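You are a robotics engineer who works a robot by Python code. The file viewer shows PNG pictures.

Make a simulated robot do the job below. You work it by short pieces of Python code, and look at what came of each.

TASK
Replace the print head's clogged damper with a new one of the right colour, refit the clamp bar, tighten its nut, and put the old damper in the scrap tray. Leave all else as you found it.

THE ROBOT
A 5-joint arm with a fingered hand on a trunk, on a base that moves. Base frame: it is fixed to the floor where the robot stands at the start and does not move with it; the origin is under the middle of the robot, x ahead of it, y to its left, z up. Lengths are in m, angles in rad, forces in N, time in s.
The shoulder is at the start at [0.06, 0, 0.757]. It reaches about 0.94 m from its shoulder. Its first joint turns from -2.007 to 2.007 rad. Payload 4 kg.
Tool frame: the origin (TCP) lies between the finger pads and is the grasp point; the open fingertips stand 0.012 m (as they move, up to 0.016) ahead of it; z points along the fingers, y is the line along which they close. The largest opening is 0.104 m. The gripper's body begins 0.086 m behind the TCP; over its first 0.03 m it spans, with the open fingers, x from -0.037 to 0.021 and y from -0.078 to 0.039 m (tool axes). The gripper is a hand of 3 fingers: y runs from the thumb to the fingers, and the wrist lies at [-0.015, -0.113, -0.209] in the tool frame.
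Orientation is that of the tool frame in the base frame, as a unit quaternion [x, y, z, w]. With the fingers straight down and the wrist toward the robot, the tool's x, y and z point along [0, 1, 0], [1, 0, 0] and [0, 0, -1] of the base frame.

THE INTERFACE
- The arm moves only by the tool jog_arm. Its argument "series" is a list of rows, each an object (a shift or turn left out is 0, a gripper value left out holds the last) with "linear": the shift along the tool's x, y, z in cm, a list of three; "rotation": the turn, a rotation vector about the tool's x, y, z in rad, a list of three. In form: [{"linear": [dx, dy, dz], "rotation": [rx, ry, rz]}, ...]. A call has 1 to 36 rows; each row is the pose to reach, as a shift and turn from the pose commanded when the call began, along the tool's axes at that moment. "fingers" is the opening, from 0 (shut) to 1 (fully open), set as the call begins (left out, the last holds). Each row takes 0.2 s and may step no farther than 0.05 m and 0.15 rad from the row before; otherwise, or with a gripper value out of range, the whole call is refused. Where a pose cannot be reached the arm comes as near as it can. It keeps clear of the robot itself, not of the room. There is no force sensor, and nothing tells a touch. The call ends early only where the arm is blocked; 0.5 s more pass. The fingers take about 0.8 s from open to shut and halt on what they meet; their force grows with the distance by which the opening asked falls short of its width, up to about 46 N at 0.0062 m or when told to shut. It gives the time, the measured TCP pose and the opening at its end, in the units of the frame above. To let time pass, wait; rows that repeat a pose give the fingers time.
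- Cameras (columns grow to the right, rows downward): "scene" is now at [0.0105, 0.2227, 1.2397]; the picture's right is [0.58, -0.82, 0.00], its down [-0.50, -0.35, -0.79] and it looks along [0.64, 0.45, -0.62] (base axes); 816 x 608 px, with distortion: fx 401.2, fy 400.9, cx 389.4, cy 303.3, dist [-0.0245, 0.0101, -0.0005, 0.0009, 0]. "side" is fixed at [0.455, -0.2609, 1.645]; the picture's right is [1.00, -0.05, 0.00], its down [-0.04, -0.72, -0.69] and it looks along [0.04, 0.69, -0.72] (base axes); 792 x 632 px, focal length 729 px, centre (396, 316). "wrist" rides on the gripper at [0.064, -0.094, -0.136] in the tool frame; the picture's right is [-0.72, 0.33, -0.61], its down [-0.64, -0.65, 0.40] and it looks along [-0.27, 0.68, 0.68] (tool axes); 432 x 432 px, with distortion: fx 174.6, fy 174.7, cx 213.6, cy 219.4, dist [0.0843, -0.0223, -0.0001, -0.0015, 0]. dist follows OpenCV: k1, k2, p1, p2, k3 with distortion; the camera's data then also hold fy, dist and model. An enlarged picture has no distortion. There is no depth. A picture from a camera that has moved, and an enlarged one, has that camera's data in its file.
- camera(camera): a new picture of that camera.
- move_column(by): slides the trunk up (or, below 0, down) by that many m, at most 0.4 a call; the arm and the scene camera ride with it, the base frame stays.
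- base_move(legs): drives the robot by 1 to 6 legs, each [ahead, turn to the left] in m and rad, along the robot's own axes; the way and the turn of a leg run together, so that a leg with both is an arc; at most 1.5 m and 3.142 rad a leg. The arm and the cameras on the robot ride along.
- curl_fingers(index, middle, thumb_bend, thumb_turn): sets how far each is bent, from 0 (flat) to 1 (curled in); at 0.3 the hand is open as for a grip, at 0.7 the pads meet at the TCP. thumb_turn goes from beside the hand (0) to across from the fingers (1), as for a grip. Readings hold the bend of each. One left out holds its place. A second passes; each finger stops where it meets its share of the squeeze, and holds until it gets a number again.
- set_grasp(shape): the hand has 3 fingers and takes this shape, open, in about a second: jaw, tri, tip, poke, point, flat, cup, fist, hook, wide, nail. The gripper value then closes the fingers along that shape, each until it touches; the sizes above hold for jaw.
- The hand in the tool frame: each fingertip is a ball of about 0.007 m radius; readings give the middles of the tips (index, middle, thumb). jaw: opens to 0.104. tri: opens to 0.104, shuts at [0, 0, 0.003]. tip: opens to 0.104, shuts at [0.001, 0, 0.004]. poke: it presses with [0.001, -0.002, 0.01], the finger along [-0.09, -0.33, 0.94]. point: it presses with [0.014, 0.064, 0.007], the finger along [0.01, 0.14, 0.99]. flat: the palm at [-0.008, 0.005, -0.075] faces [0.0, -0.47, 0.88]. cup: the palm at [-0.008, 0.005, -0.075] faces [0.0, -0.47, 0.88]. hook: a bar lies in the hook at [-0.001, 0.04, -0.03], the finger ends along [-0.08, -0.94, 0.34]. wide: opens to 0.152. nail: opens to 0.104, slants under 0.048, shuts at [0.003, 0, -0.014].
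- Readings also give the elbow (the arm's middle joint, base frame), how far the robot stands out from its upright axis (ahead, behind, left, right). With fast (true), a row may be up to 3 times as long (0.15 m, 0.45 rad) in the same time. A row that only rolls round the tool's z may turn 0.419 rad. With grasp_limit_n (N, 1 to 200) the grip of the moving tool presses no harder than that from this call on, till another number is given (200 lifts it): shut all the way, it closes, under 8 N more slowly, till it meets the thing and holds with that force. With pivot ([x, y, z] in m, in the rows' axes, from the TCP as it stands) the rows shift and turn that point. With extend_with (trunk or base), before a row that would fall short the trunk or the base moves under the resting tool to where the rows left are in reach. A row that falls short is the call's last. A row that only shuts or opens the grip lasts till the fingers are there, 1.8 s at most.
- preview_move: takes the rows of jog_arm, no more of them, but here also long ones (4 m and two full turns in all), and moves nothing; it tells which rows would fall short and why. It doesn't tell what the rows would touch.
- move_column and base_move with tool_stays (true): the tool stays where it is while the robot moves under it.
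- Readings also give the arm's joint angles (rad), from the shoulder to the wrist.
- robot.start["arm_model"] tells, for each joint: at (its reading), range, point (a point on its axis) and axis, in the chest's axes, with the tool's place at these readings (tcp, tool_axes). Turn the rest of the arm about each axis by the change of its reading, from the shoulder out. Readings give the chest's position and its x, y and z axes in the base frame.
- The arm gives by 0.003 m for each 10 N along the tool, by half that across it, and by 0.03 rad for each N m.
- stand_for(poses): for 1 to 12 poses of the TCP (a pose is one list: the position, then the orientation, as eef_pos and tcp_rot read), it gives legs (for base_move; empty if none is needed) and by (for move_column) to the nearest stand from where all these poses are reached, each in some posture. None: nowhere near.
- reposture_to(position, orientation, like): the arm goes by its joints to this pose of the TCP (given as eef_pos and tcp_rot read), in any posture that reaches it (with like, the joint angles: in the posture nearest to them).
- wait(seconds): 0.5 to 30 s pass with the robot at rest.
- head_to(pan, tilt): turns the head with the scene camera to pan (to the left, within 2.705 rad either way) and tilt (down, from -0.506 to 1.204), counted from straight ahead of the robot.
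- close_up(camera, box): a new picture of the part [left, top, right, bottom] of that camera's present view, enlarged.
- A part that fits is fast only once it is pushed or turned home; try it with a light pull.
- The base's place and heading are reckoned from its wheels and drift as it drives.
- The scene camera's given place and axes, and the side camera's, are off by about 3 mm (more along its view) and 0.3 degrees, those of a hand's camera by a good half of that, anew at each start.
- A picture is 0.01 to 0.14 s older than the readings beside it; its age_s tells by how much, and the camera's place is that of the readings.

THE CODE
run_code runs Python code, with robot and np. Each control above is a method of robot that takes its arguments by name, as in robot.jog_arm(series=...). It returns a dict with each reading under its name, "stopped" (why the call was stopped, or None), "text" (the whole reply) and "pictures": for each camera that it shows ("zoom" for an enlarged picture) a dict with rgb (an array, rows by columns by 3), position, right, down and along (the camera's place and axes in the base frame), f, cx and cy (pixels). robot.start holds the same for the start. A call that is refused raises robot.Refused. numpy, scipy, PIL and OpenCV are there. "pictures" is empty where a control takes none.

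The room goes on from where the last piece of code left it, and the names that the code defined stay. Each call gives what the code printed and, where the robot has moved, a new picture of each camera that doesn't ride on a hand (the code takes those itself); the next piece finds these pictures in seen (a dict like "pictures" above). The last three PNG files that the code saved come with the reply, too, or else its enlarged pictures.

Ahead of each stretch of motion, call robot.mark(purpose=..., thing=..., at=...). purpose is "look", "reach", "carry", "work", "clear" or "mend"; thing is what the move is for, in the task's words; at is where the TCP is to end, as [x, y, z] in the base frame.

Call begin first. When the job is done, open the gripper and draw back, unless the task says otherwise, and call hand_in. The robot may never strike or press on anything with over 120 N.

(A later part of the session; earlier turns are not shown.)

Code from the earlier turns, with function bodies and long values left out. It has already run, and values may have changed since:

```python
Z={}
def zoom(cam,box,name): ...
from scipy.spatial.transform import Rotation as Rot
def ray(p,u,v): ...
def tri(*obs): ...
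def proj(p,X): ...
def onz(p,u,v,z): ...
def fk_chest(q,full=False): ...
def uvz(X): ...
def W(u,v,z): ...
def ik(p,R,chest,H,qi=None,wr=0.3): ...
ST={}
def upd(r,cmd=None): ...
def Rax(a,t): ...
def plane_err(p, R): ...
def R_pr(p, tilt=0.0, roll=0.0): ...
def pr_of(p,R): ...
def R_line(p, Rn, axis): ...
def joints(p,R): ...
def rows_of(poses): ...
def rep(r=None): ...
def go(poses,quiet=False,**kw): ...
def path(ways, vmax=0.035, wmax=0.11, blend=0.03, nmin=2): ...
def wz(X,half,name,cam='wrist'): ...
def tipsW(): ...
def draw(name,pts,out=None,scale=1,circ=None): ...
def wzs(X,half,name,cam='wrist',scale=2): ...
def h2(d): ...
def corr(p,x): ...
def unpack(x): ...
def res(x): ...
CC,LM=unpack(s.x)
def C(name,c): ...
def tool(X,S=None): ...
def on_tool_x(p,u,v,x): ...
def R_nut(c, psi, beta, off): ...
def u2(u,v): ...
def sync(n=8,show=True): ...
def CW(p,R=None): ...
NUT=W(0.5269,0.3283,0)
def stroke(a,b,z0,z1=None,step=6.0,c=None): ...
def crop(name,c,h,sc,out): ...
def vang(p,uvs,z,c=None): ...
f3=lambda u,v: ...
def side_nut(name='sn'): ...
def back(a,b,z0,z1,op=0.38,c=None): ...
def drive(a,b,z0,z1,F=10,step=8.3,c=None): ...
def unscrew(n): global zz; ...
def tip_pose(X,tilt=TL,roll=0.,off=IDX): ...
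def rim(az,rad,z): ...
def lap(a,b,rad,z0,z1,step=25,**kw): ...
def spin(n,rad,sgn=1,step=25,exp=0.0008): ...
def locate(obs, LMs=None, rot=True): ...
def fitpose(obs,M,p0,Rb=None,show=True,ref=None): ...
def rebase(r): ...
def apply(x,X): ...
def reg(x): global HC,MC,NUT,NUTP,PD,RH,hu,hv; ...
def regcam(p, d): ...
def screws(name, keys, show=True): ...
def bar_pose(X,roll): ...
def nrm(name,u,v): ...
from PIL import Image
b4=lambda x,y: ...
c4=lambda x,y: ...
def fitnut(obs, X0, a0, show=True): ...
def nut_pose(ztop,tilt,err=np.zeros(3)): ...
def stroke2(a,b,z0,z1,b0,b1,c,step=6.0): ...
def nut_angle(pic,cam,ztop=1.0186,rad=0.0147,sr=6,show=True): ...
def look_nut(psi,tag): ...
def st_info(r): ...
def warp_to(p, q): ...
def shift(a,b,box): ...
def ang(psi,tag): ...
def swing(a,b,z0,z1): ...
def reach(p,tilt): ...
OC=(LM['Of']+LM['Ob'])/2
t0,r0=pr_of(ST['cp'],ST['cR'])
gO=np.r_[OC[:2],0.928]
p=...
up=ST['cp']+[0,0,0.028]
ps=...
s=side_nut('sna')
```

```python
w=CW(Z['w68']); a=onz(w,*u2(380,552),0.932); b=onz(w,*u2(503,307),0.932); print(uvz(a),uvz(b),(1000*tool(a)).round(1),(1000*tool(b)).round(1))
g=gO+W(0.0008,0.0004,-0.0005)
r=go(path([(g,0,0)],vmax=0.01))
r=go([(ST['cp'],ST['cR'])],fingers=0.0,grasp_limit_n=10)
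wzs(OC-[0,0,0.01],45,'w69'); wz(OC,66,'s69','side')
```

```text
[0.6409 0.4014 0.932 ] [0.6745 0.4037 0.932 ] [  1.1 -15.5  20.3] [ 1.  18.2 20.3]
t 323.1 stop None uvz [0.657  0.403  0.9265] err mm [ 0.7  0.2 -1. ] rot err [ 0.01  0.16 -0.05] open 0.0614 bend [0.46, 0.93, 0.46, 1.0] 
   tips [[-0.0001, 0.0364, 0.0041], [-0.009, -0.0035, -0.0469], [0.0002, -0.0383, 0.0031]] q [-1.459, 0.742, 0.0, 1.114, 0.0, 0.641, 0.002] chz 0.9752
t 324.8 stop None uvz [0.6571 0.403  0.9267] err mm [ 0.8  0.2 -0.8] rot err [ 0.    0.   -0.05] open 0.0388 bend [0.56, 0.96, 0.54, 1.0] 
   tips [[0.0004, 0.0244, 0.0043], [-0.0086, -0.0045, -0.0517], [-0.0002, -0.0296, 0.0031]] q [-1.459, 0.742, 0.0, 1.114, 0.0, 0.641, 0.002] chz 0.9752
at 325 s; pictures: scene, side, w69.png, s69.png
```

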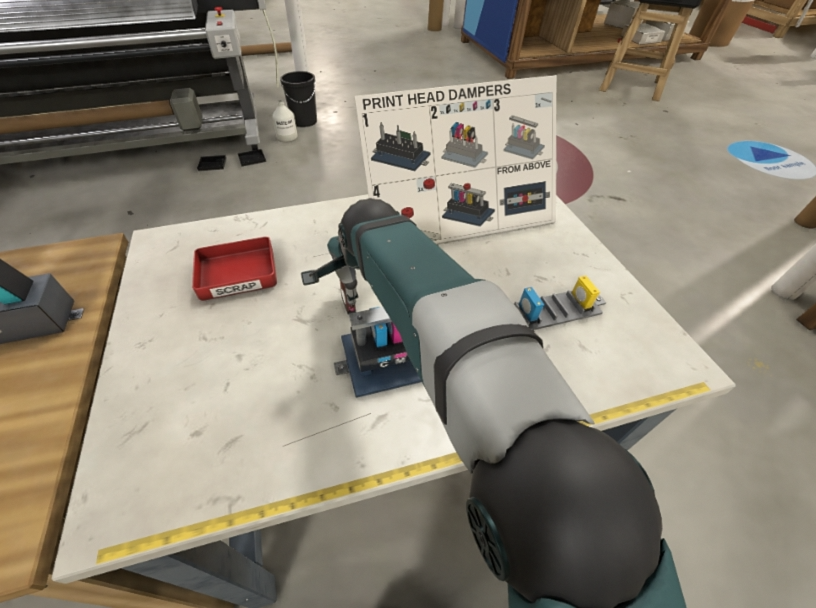

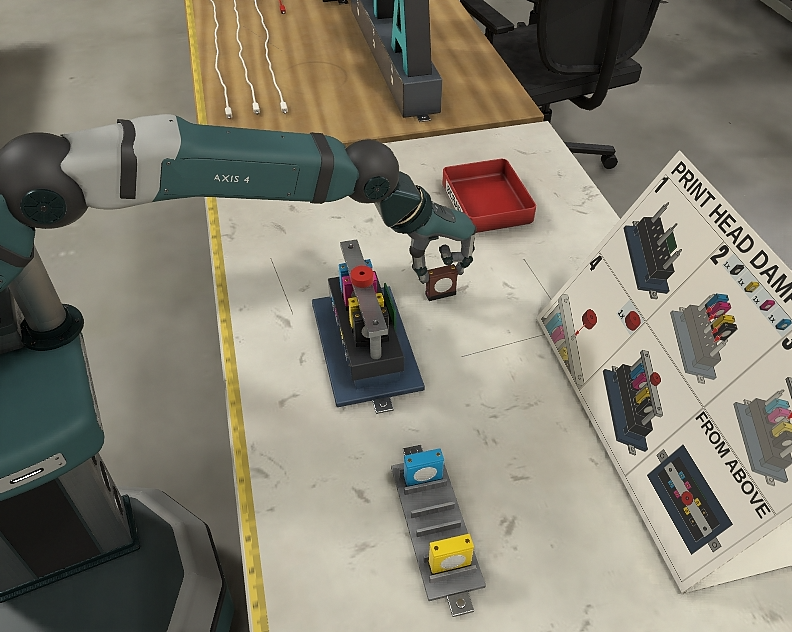

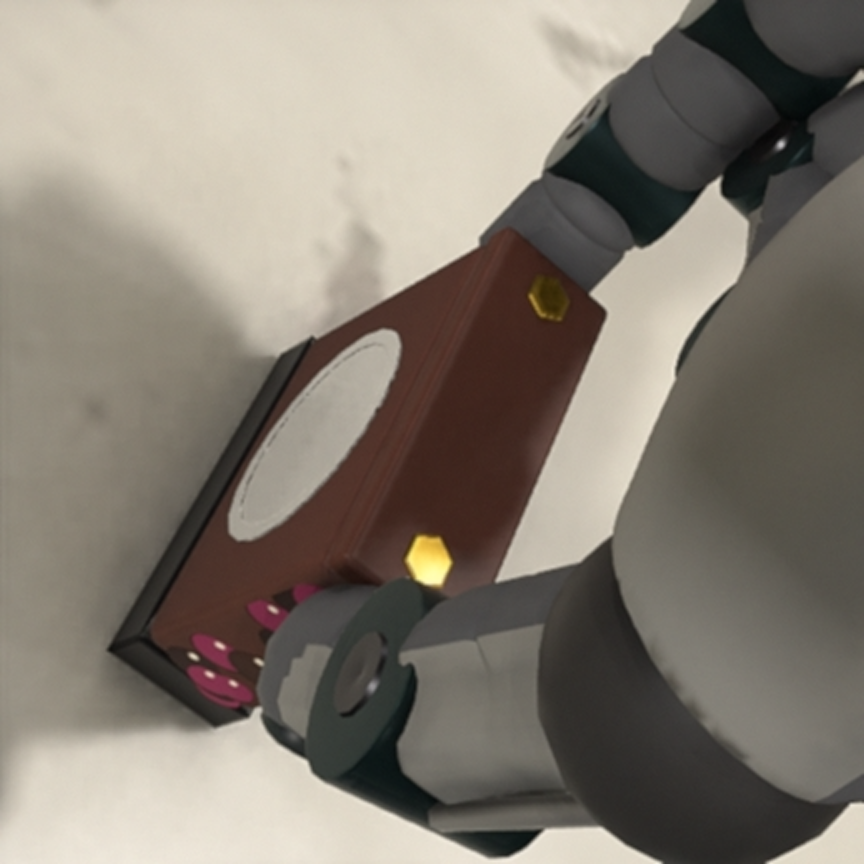

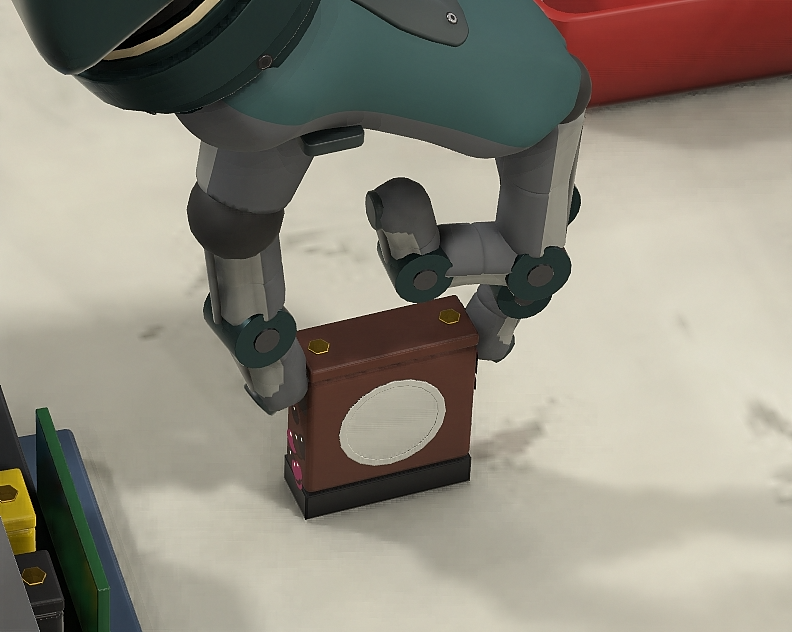

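```python
pT=W(0.785,0.567,0.9357); tT=np.radians(-25)
ps=path([(ST['cp']+[0,0,0.055],0,0),(W(0.715,0.49,1.0),np.radians(-12),0),(pT+[0,0,0.058],np.radians(-28),0),(pT+[0,0,0.008],np.radians(-25.5),0)],vmax=0.026,wmax=0.07,blend=0.03)
for p,R in ps: print(uvz(p),uvz(p+R@np.array([0,-0.0235,0.045])),uvz(p+R@np.array([0,0.0215,0.045])))
t=robot.preview_move(series=rows_of(ps))['text']; print(t[:200])
if t.startswith('every row'):
    robot.mark(purpose='carry',thing='old damper',at=pT.tolist())
    r=go(ps)
    wzs(pT-[0,0,0.02],55,'w70'); wz(pT-[0,0,0.015],66,'s70','side'); wz(pT-[0,0,0.015],68,'c70','scene')
```

```text
[0.6563 0.4028 0.9333] [0.6328 0.4011 0.8883] [0.6777 0.4044 0.8883]
[0.6563 0.4028 0.9482] [0.6328 0.4011 0.9032] [0.6777 0.4044 0.9032]
[0.6582 0.4056 0.9707] [0.635  0.4038 0.9256] [0.6799 0.4073 0.9259]
[0.6686 0.4211 0.9856] [0.6472 0.419  0.9396] [0.6919 0.4233 0.9416]
[0.682  0.4411 0.9902] [0.6629 0.4387 0.9432] [0.7074 0.4442 0.9473]
[0.6956 0.4612 0.9942] [0.6788 0.4587 0.9464] [0.7229 0.4652 0.9527]
[0.7096 0.4811 0.9975] [0.6952 0.4786 0.9489] [0.7388 0.486  0.9574]
[0.7248 0.5003 0.9987] [0.7133 0.4981 0.9493] [0.7561 0.5063 0.9603]
[0.7411 0.5187 0.9977] [0.7328 0.5169 0.9476] [0.7746 0.5257 0.9615]
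[0.7575 0.5368 0.9962] [0.7525 0.5357 0.9457] [0.7933 0.5449 0.9623]
[0.7739 0.5548 0.993 ] [0.772  0.5543 0.9423] [0.8115 0.564  0.9616]
[0.7843 0.5662 0.9768] [0.7838 0.5661 0.926 ] [0.8226 0.576  0.9464]
[0.785  0.567  0.9593] [0.7839 0.5667 0.9085] [0.823  0.5767 0.9284]
[0.785  0.567  0.9482] [0.7834 0.5666 0.8975] [0.8227 0.5766 0.917 ]
[0.785  0.567  0.9437] [0.7832 0.5665 0.893 ] [0.8226 0.5766 0.9123]
every row is in reach
fingertips at the last pose, as now bent (base frame): [[0.686, 0.715, 0.951], [0.645, 0.685, 0.989], [0.642, 0.694, 0.928]]
t 328.4 stop None uvz [0.7856 0.5658 0.9436] err mm [ 0.6 -1.2 -0.1] rot err [ 0.01  0.05 -0.11] open 0.0378 bend [0.56, 1.0, 0.55, 1.0] 
   tips [[0.0004, 0.0244, 0.0043], [-0.0093, -0.0017, -0.0591], [-0.0002, -0.0296, 0.0031]] q [-1.637, 1.187, 0.0, 0.443, 0.0, 0.421, 0.0] chz 0.9753
at 328 s; pictures: scene, side, w70.png, s70.png, c70.png
```

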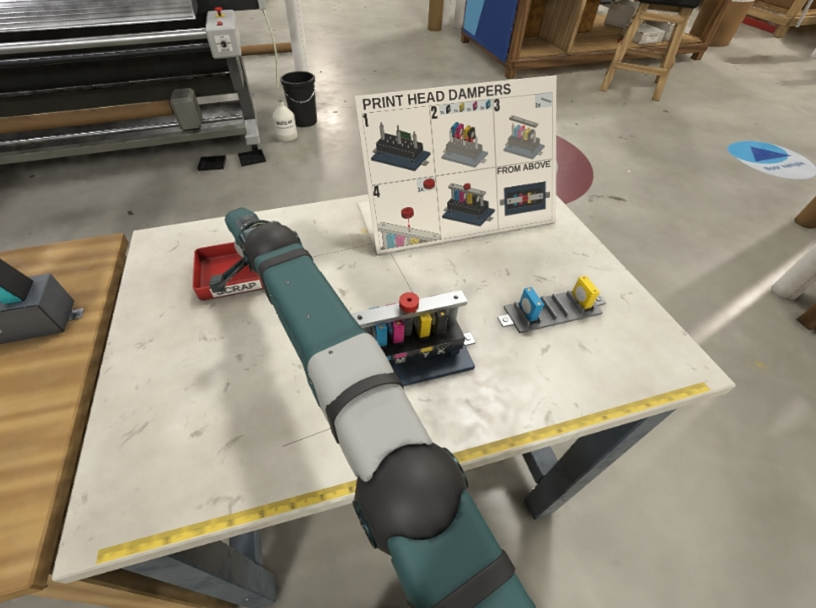

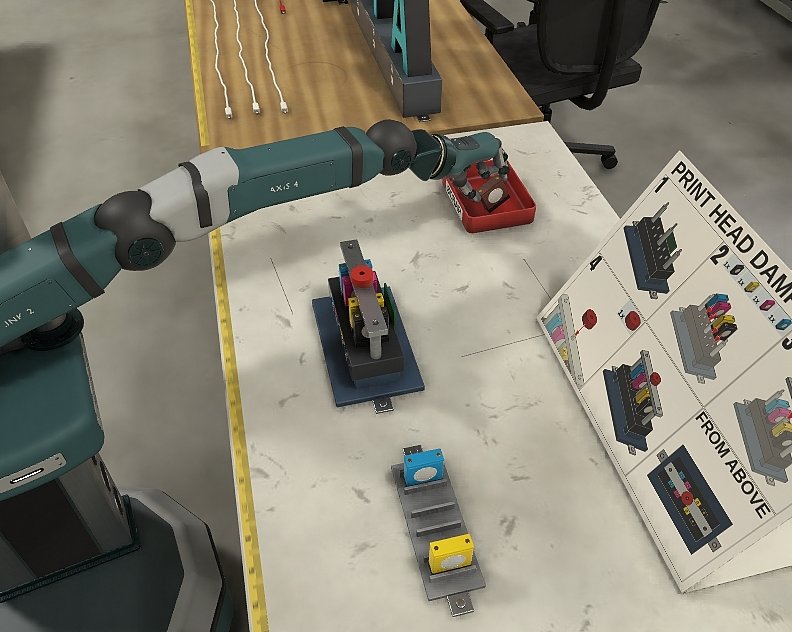

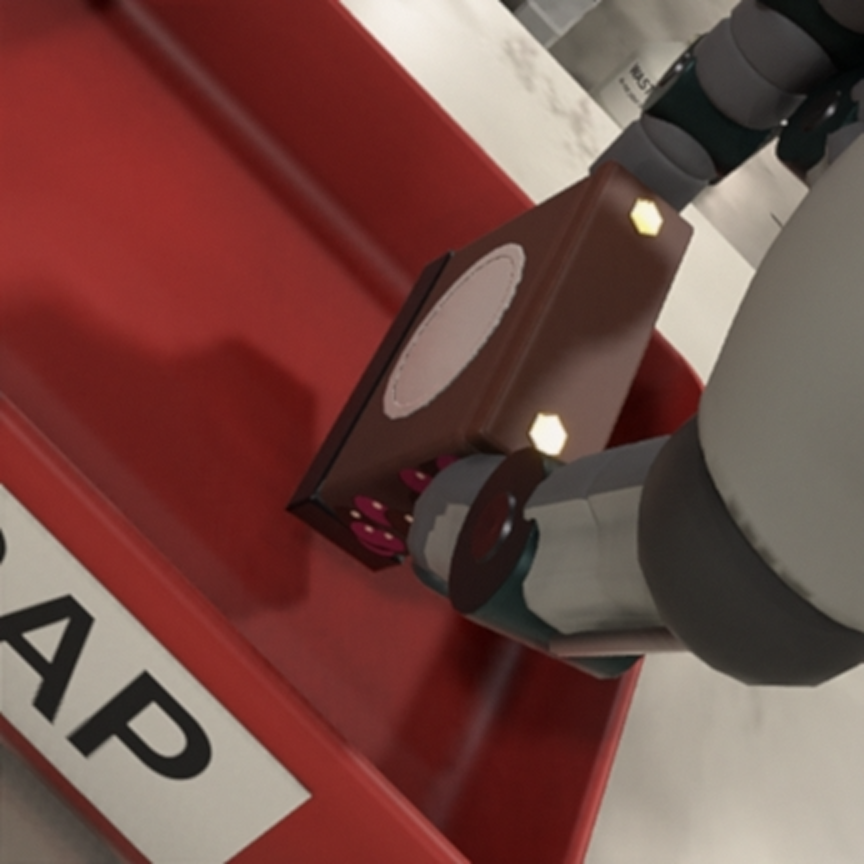

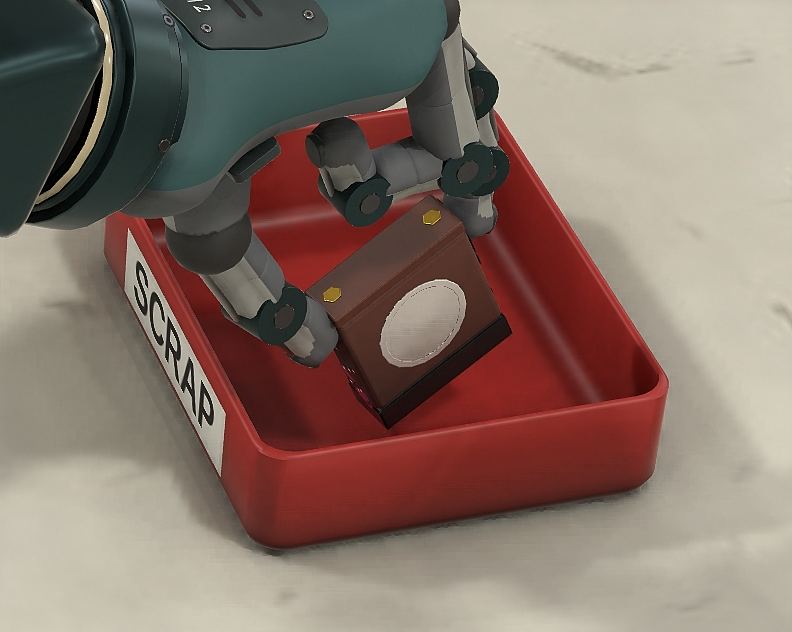

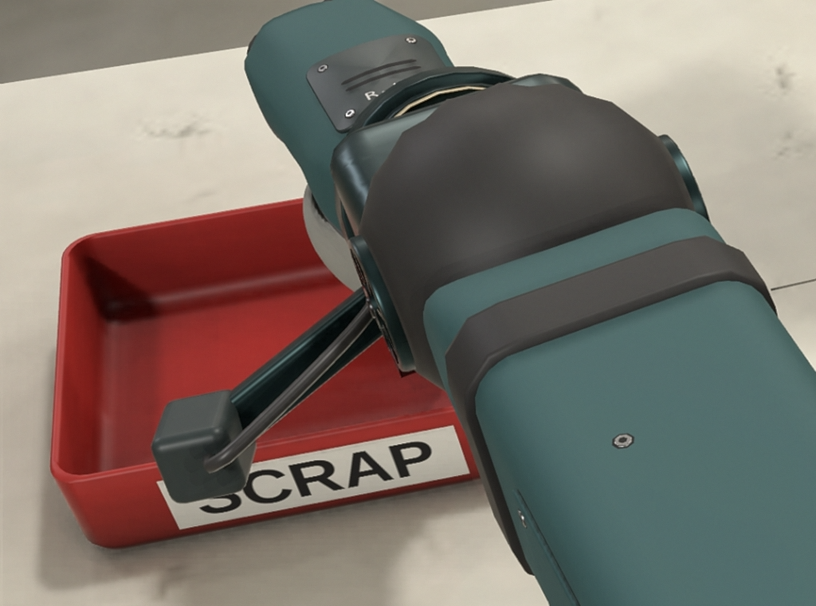

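```python
pT=W(0.785,0.567,0.9342); tT=np.radians(-23)
ps=path([(pT,tT,0)],vmax=0.004,wmax=0.02)
t=robot.preview_move(series=rows_of(ps))['text']; print(t[:200])
r=go(ps)
wz(pT-[0,0,0.015],66,'s71','side')
end=W(0.66,0.53,1.07)
robot.mark(purpose='clear',thing='old damper',at=end.tolist())
ps=[(pT,R_pr(pT,tT,0))]*2+path([(pT+W(0.001,0,0.012),tT-0.02,0),(pT+W(0,0,0.04),tT-0.06,0)],vmax=0.008,blend=0.005)
t=robot.preview_move(series=rows_of(ps))['text']; print(len(ps),t[:200])
r=go(ps,fingers=0.6)
wz(pT-[0,0,0.015],66,'s72','side'); wzs(pT-[0,0,0.02],55,'w72')
```

```text
every row is in reach
fingertips at the last pose, as now bent (base frame): [[0.687, 0.715, 0.94], [0.646, 0.686, 0.988], [0.641, 0.694, 0.92]]
t 329.5 stop None uvz [0.7838 0.5657 0.9356] err mm [-1.2 -1.3  1.4] rot err [ 0.13 -0.15 -0.04] open 0.038 bend [0.56, 1.0, 0.55, 1.0] 
   tips [[0.0004, 0.0244, 0.0043], [-0.0093, -0.0017, -0.0591], [-0.0002, -0.0296, 0.0031]] q [-1.637, 1.293, 0.0, 0.239, 0.0, 0.56, 0.0] chz 0.9748
9 every row is in reach
fingertips at the last pose, as now bent (base frame): [[0.686, 0.715, 0.982], [0.643, 0.684, 1.026], [0.642, 0.694, 0.959]]
t 331.7 stop None uvz [0.785  0.5667 0.9728] err mm [ 0.  -0.3 -1.4] rot err [-0.28  0.05 -0.07] open 0.0639 bend [0.45, 0.93, 0.45, 1.0] 
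   tips [[-0.0001, 0.038, 0.0039], [-0.0093, -0.0045, -0.0464], [-0.0002, -0.0383, 0.0034]] q [-1.637, 1.199, 0.0, 0.344, 0.0, 0.496, -0.003] chz 0.9751
at 332 s; pictures: scene, side, s71.png, s72.png, w72.png
```

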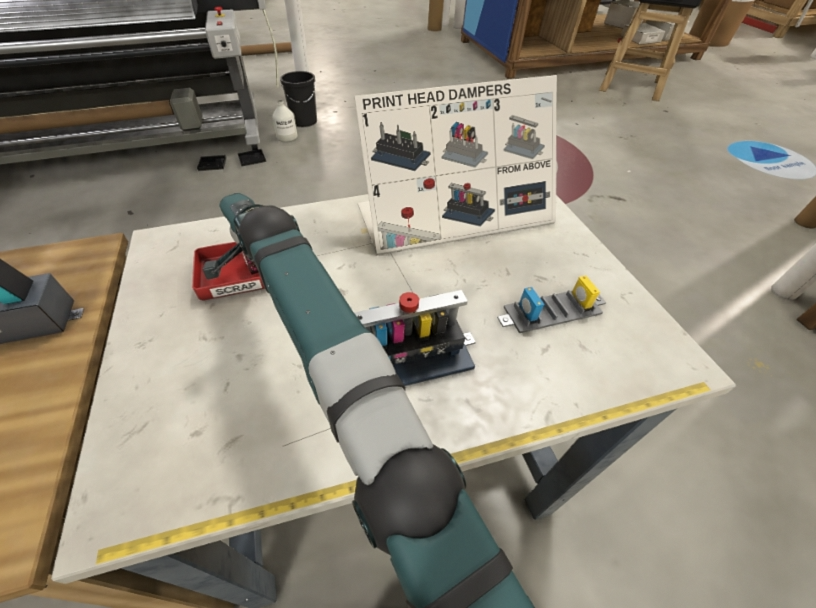

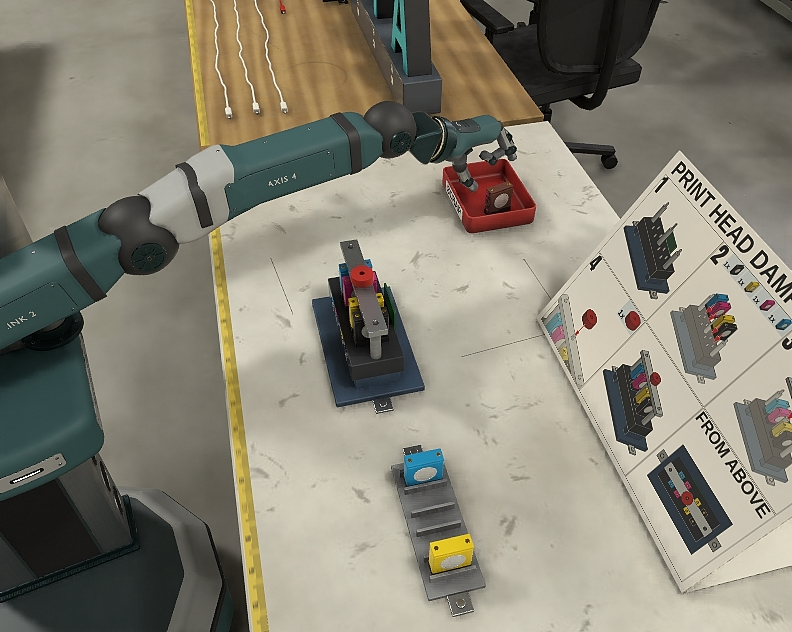

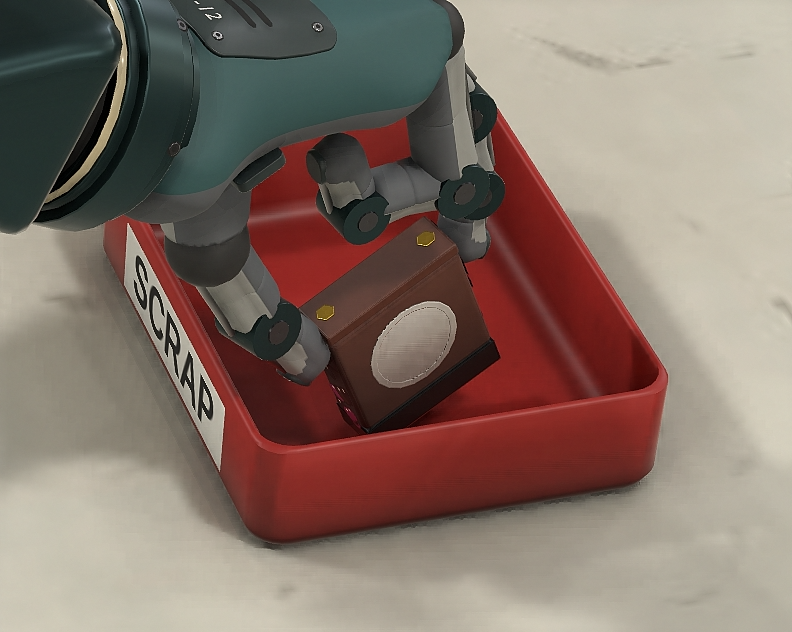

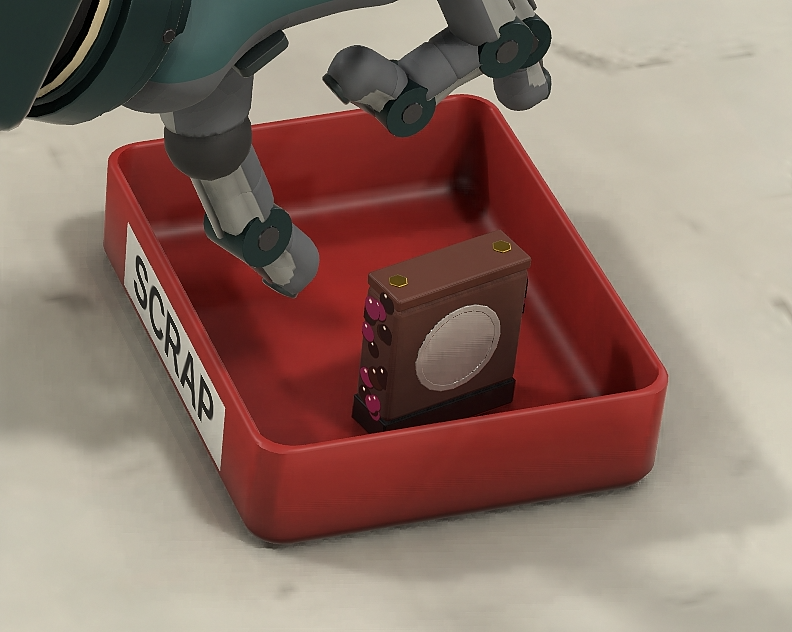

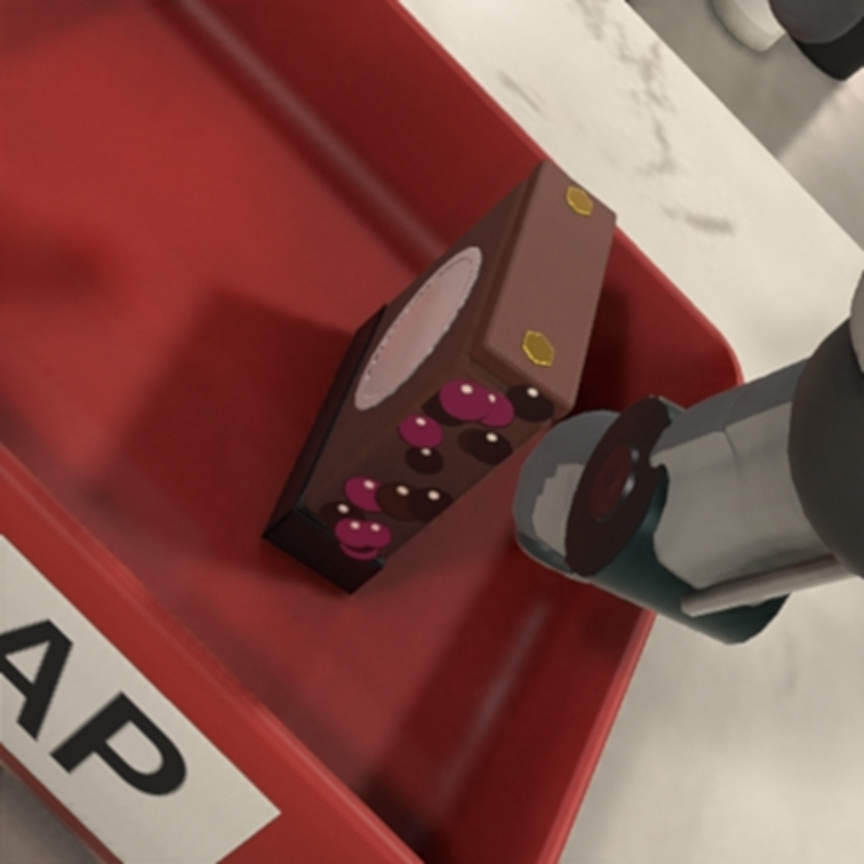

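```python
end=W(0.66,0.545,1.09)
ps=path([(W(0.77,0.563,1.03),np.radians(-26),0),(end,np.radians(-12),0)],vmax=0.03,wmax=0.08,blend=0.03)
t=robot.preview_move(series=rows_of(ps))['text']; print(len(ps),t[:200])
if t.startswith('every row'):
    robot.mark(purpose='clear',thing='old damper',at=end.tolist())
    r=go(ps,fingers=0.85)
q=zoom('side',[296,232,436,344],'f_side')
Image.fromarray(np.hstack([Z['sd_ref1']['rgb'],q['rgb']])).save('cmp.png')
s=side_nut('sna'); print(s); nut_angle(Z['sna'],C('sna','side'),ztop=1.0185); screws('f_side',['Cf','Cb','Mf','Mb','Yf','Yb','Kf','Kb'])
Image.fromarray(np.hstack([robot.start['pictures']['side']['rgb'],robot.camera(camera='side')['pictures']['side']['rgb']])).save('cmp2.png')
Image.fromarray(np.hstack([Z['sd_ref1']['rgb'],q['rgb']])).save('cmp.png')
wz(NUT+[0,0,0.97],68,'f_scene','scene')
```

```text
8 every row is in reach
fingertips at the last pose, as now bent (base frame): [[0.58, 0.676, 1.094], [0.537, 0.645, 1.135], [0.512, 0.643, 1.079]]
t 333.7 stop None uvz [0.6618 0.5444 1.0889] err mm [ 1.8 -0.6 -1.1] rot err [ 0.09 -0.15 -0.18] open 0.089 bend [0.35, 0.93, 0.37, 0.98] 
   tips [[0.0004, 0.0503, 0.0044], [-0.0093, -0.0045, -0.0464], [0.0001, -0.0521, 0.0027]] q [-1.649, 0.689, 0.0, 0.826, 0.0, 0.77, 0.002] chz 0.9751
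(np.float64(365.6111111111111), np.float64(301.86021505376345), np.int32(558))
angle 23.0 score 9.92 shift [-0.5  0.4  1.3]
f_side {'Cf': [0.6, -0.4, 177], 'Cb': [-0.4, -0.9, 179], 'Mf': [0.5, 1.1, 197], 'Yf': [18.9, -2.8, 354], 'Yb': [-0.5, 0.3, 238], 'Kf': [0.0, -1.2, 246], 'Kb': [-0.5, -1.2, 237]}
at 334 s; pictures: scene, side, cmp2.png, cmp.png, f_scene.png
```

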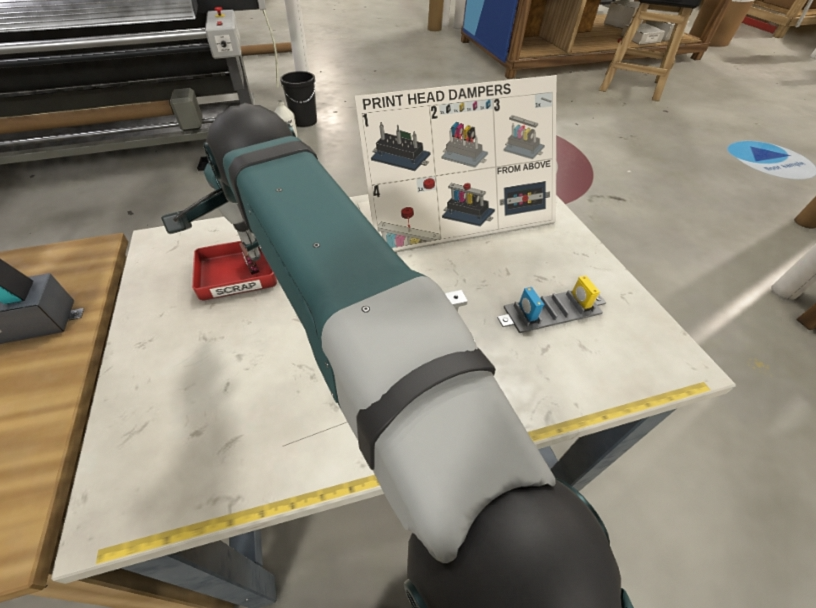

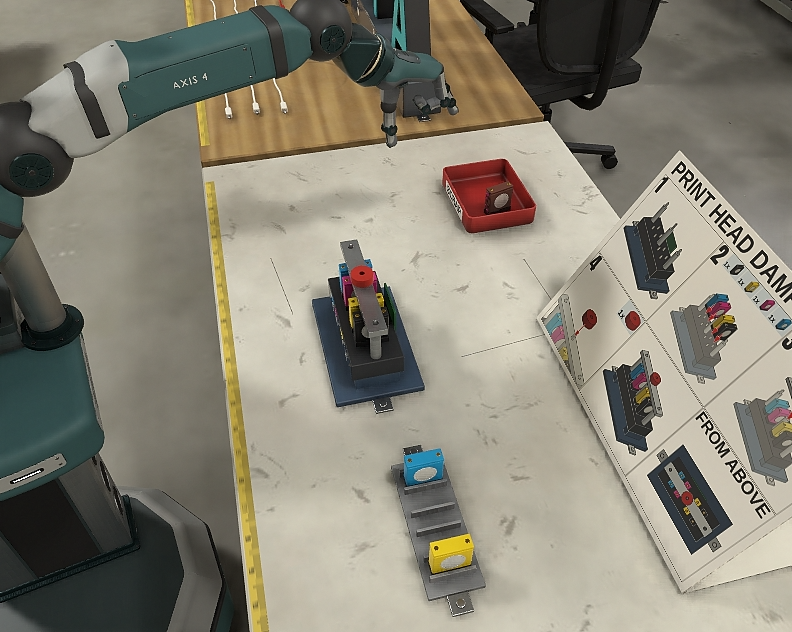

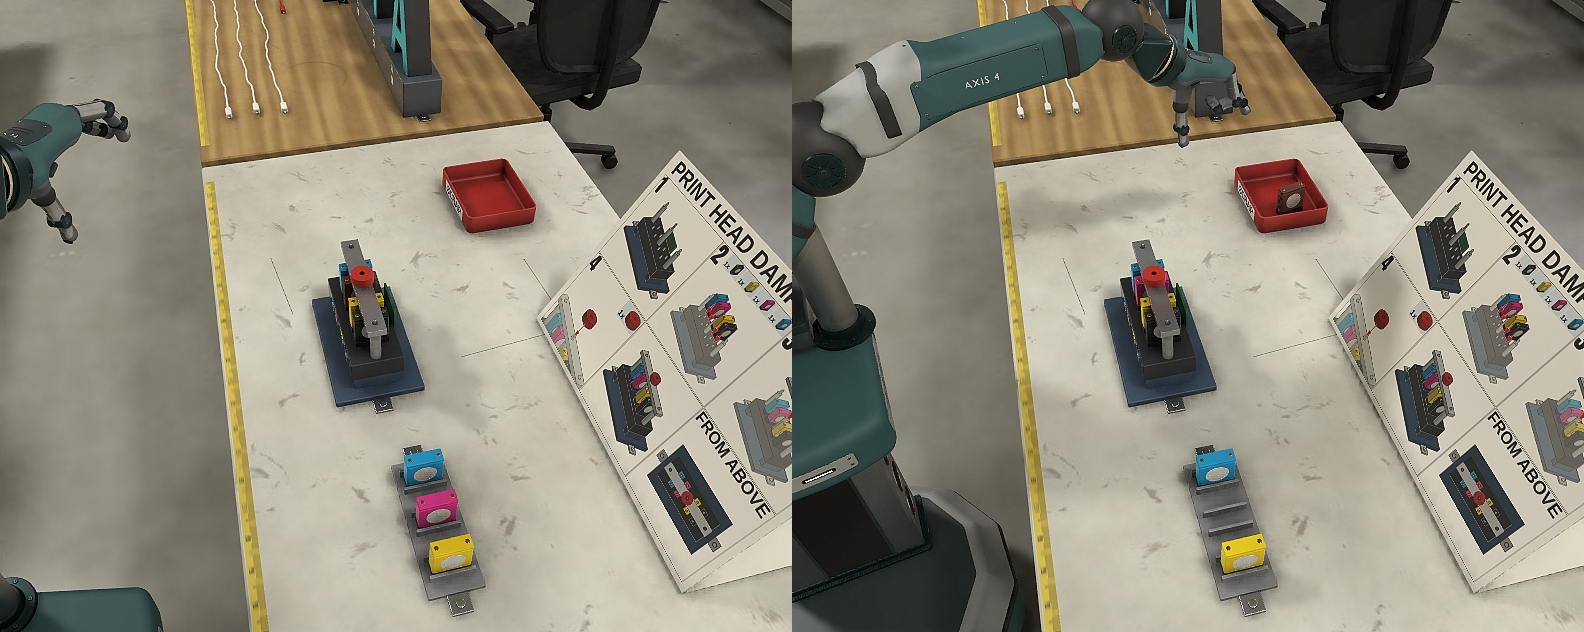

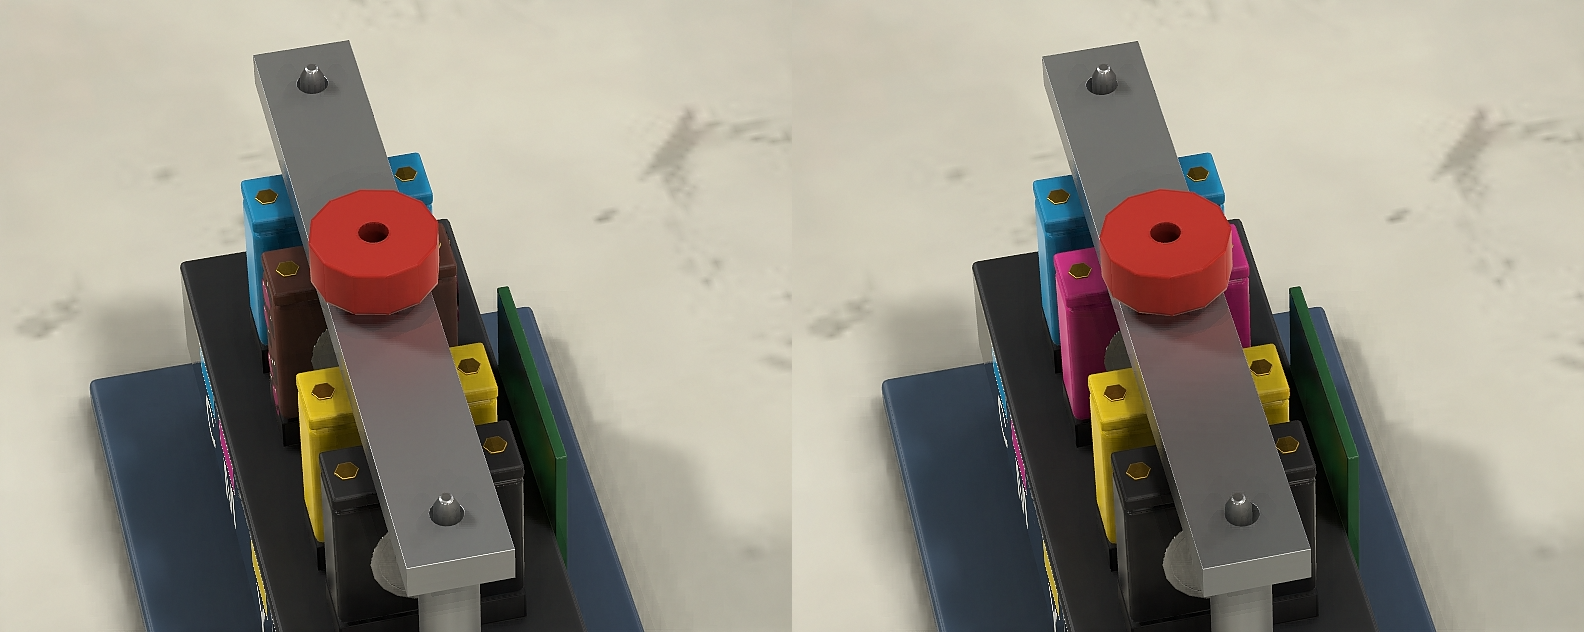

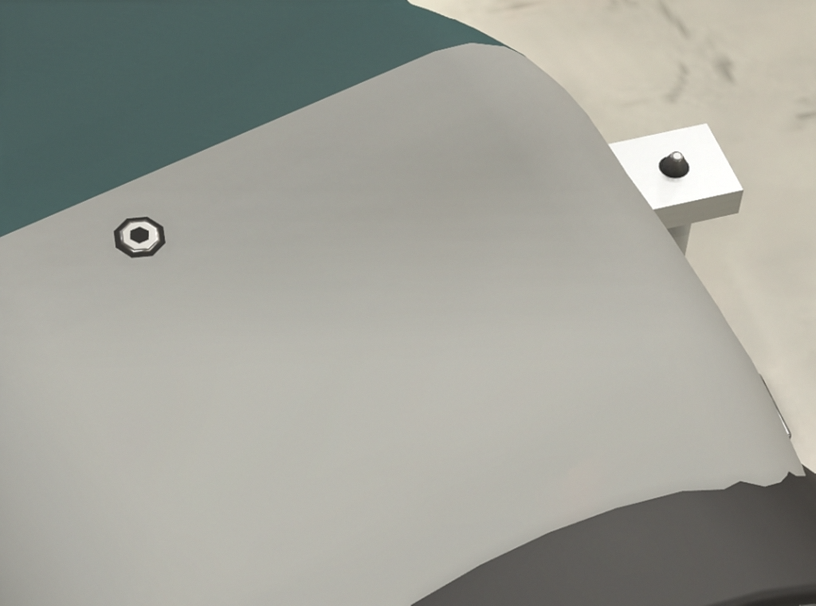

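Request:
hand_in()

```text
Handed in.
```

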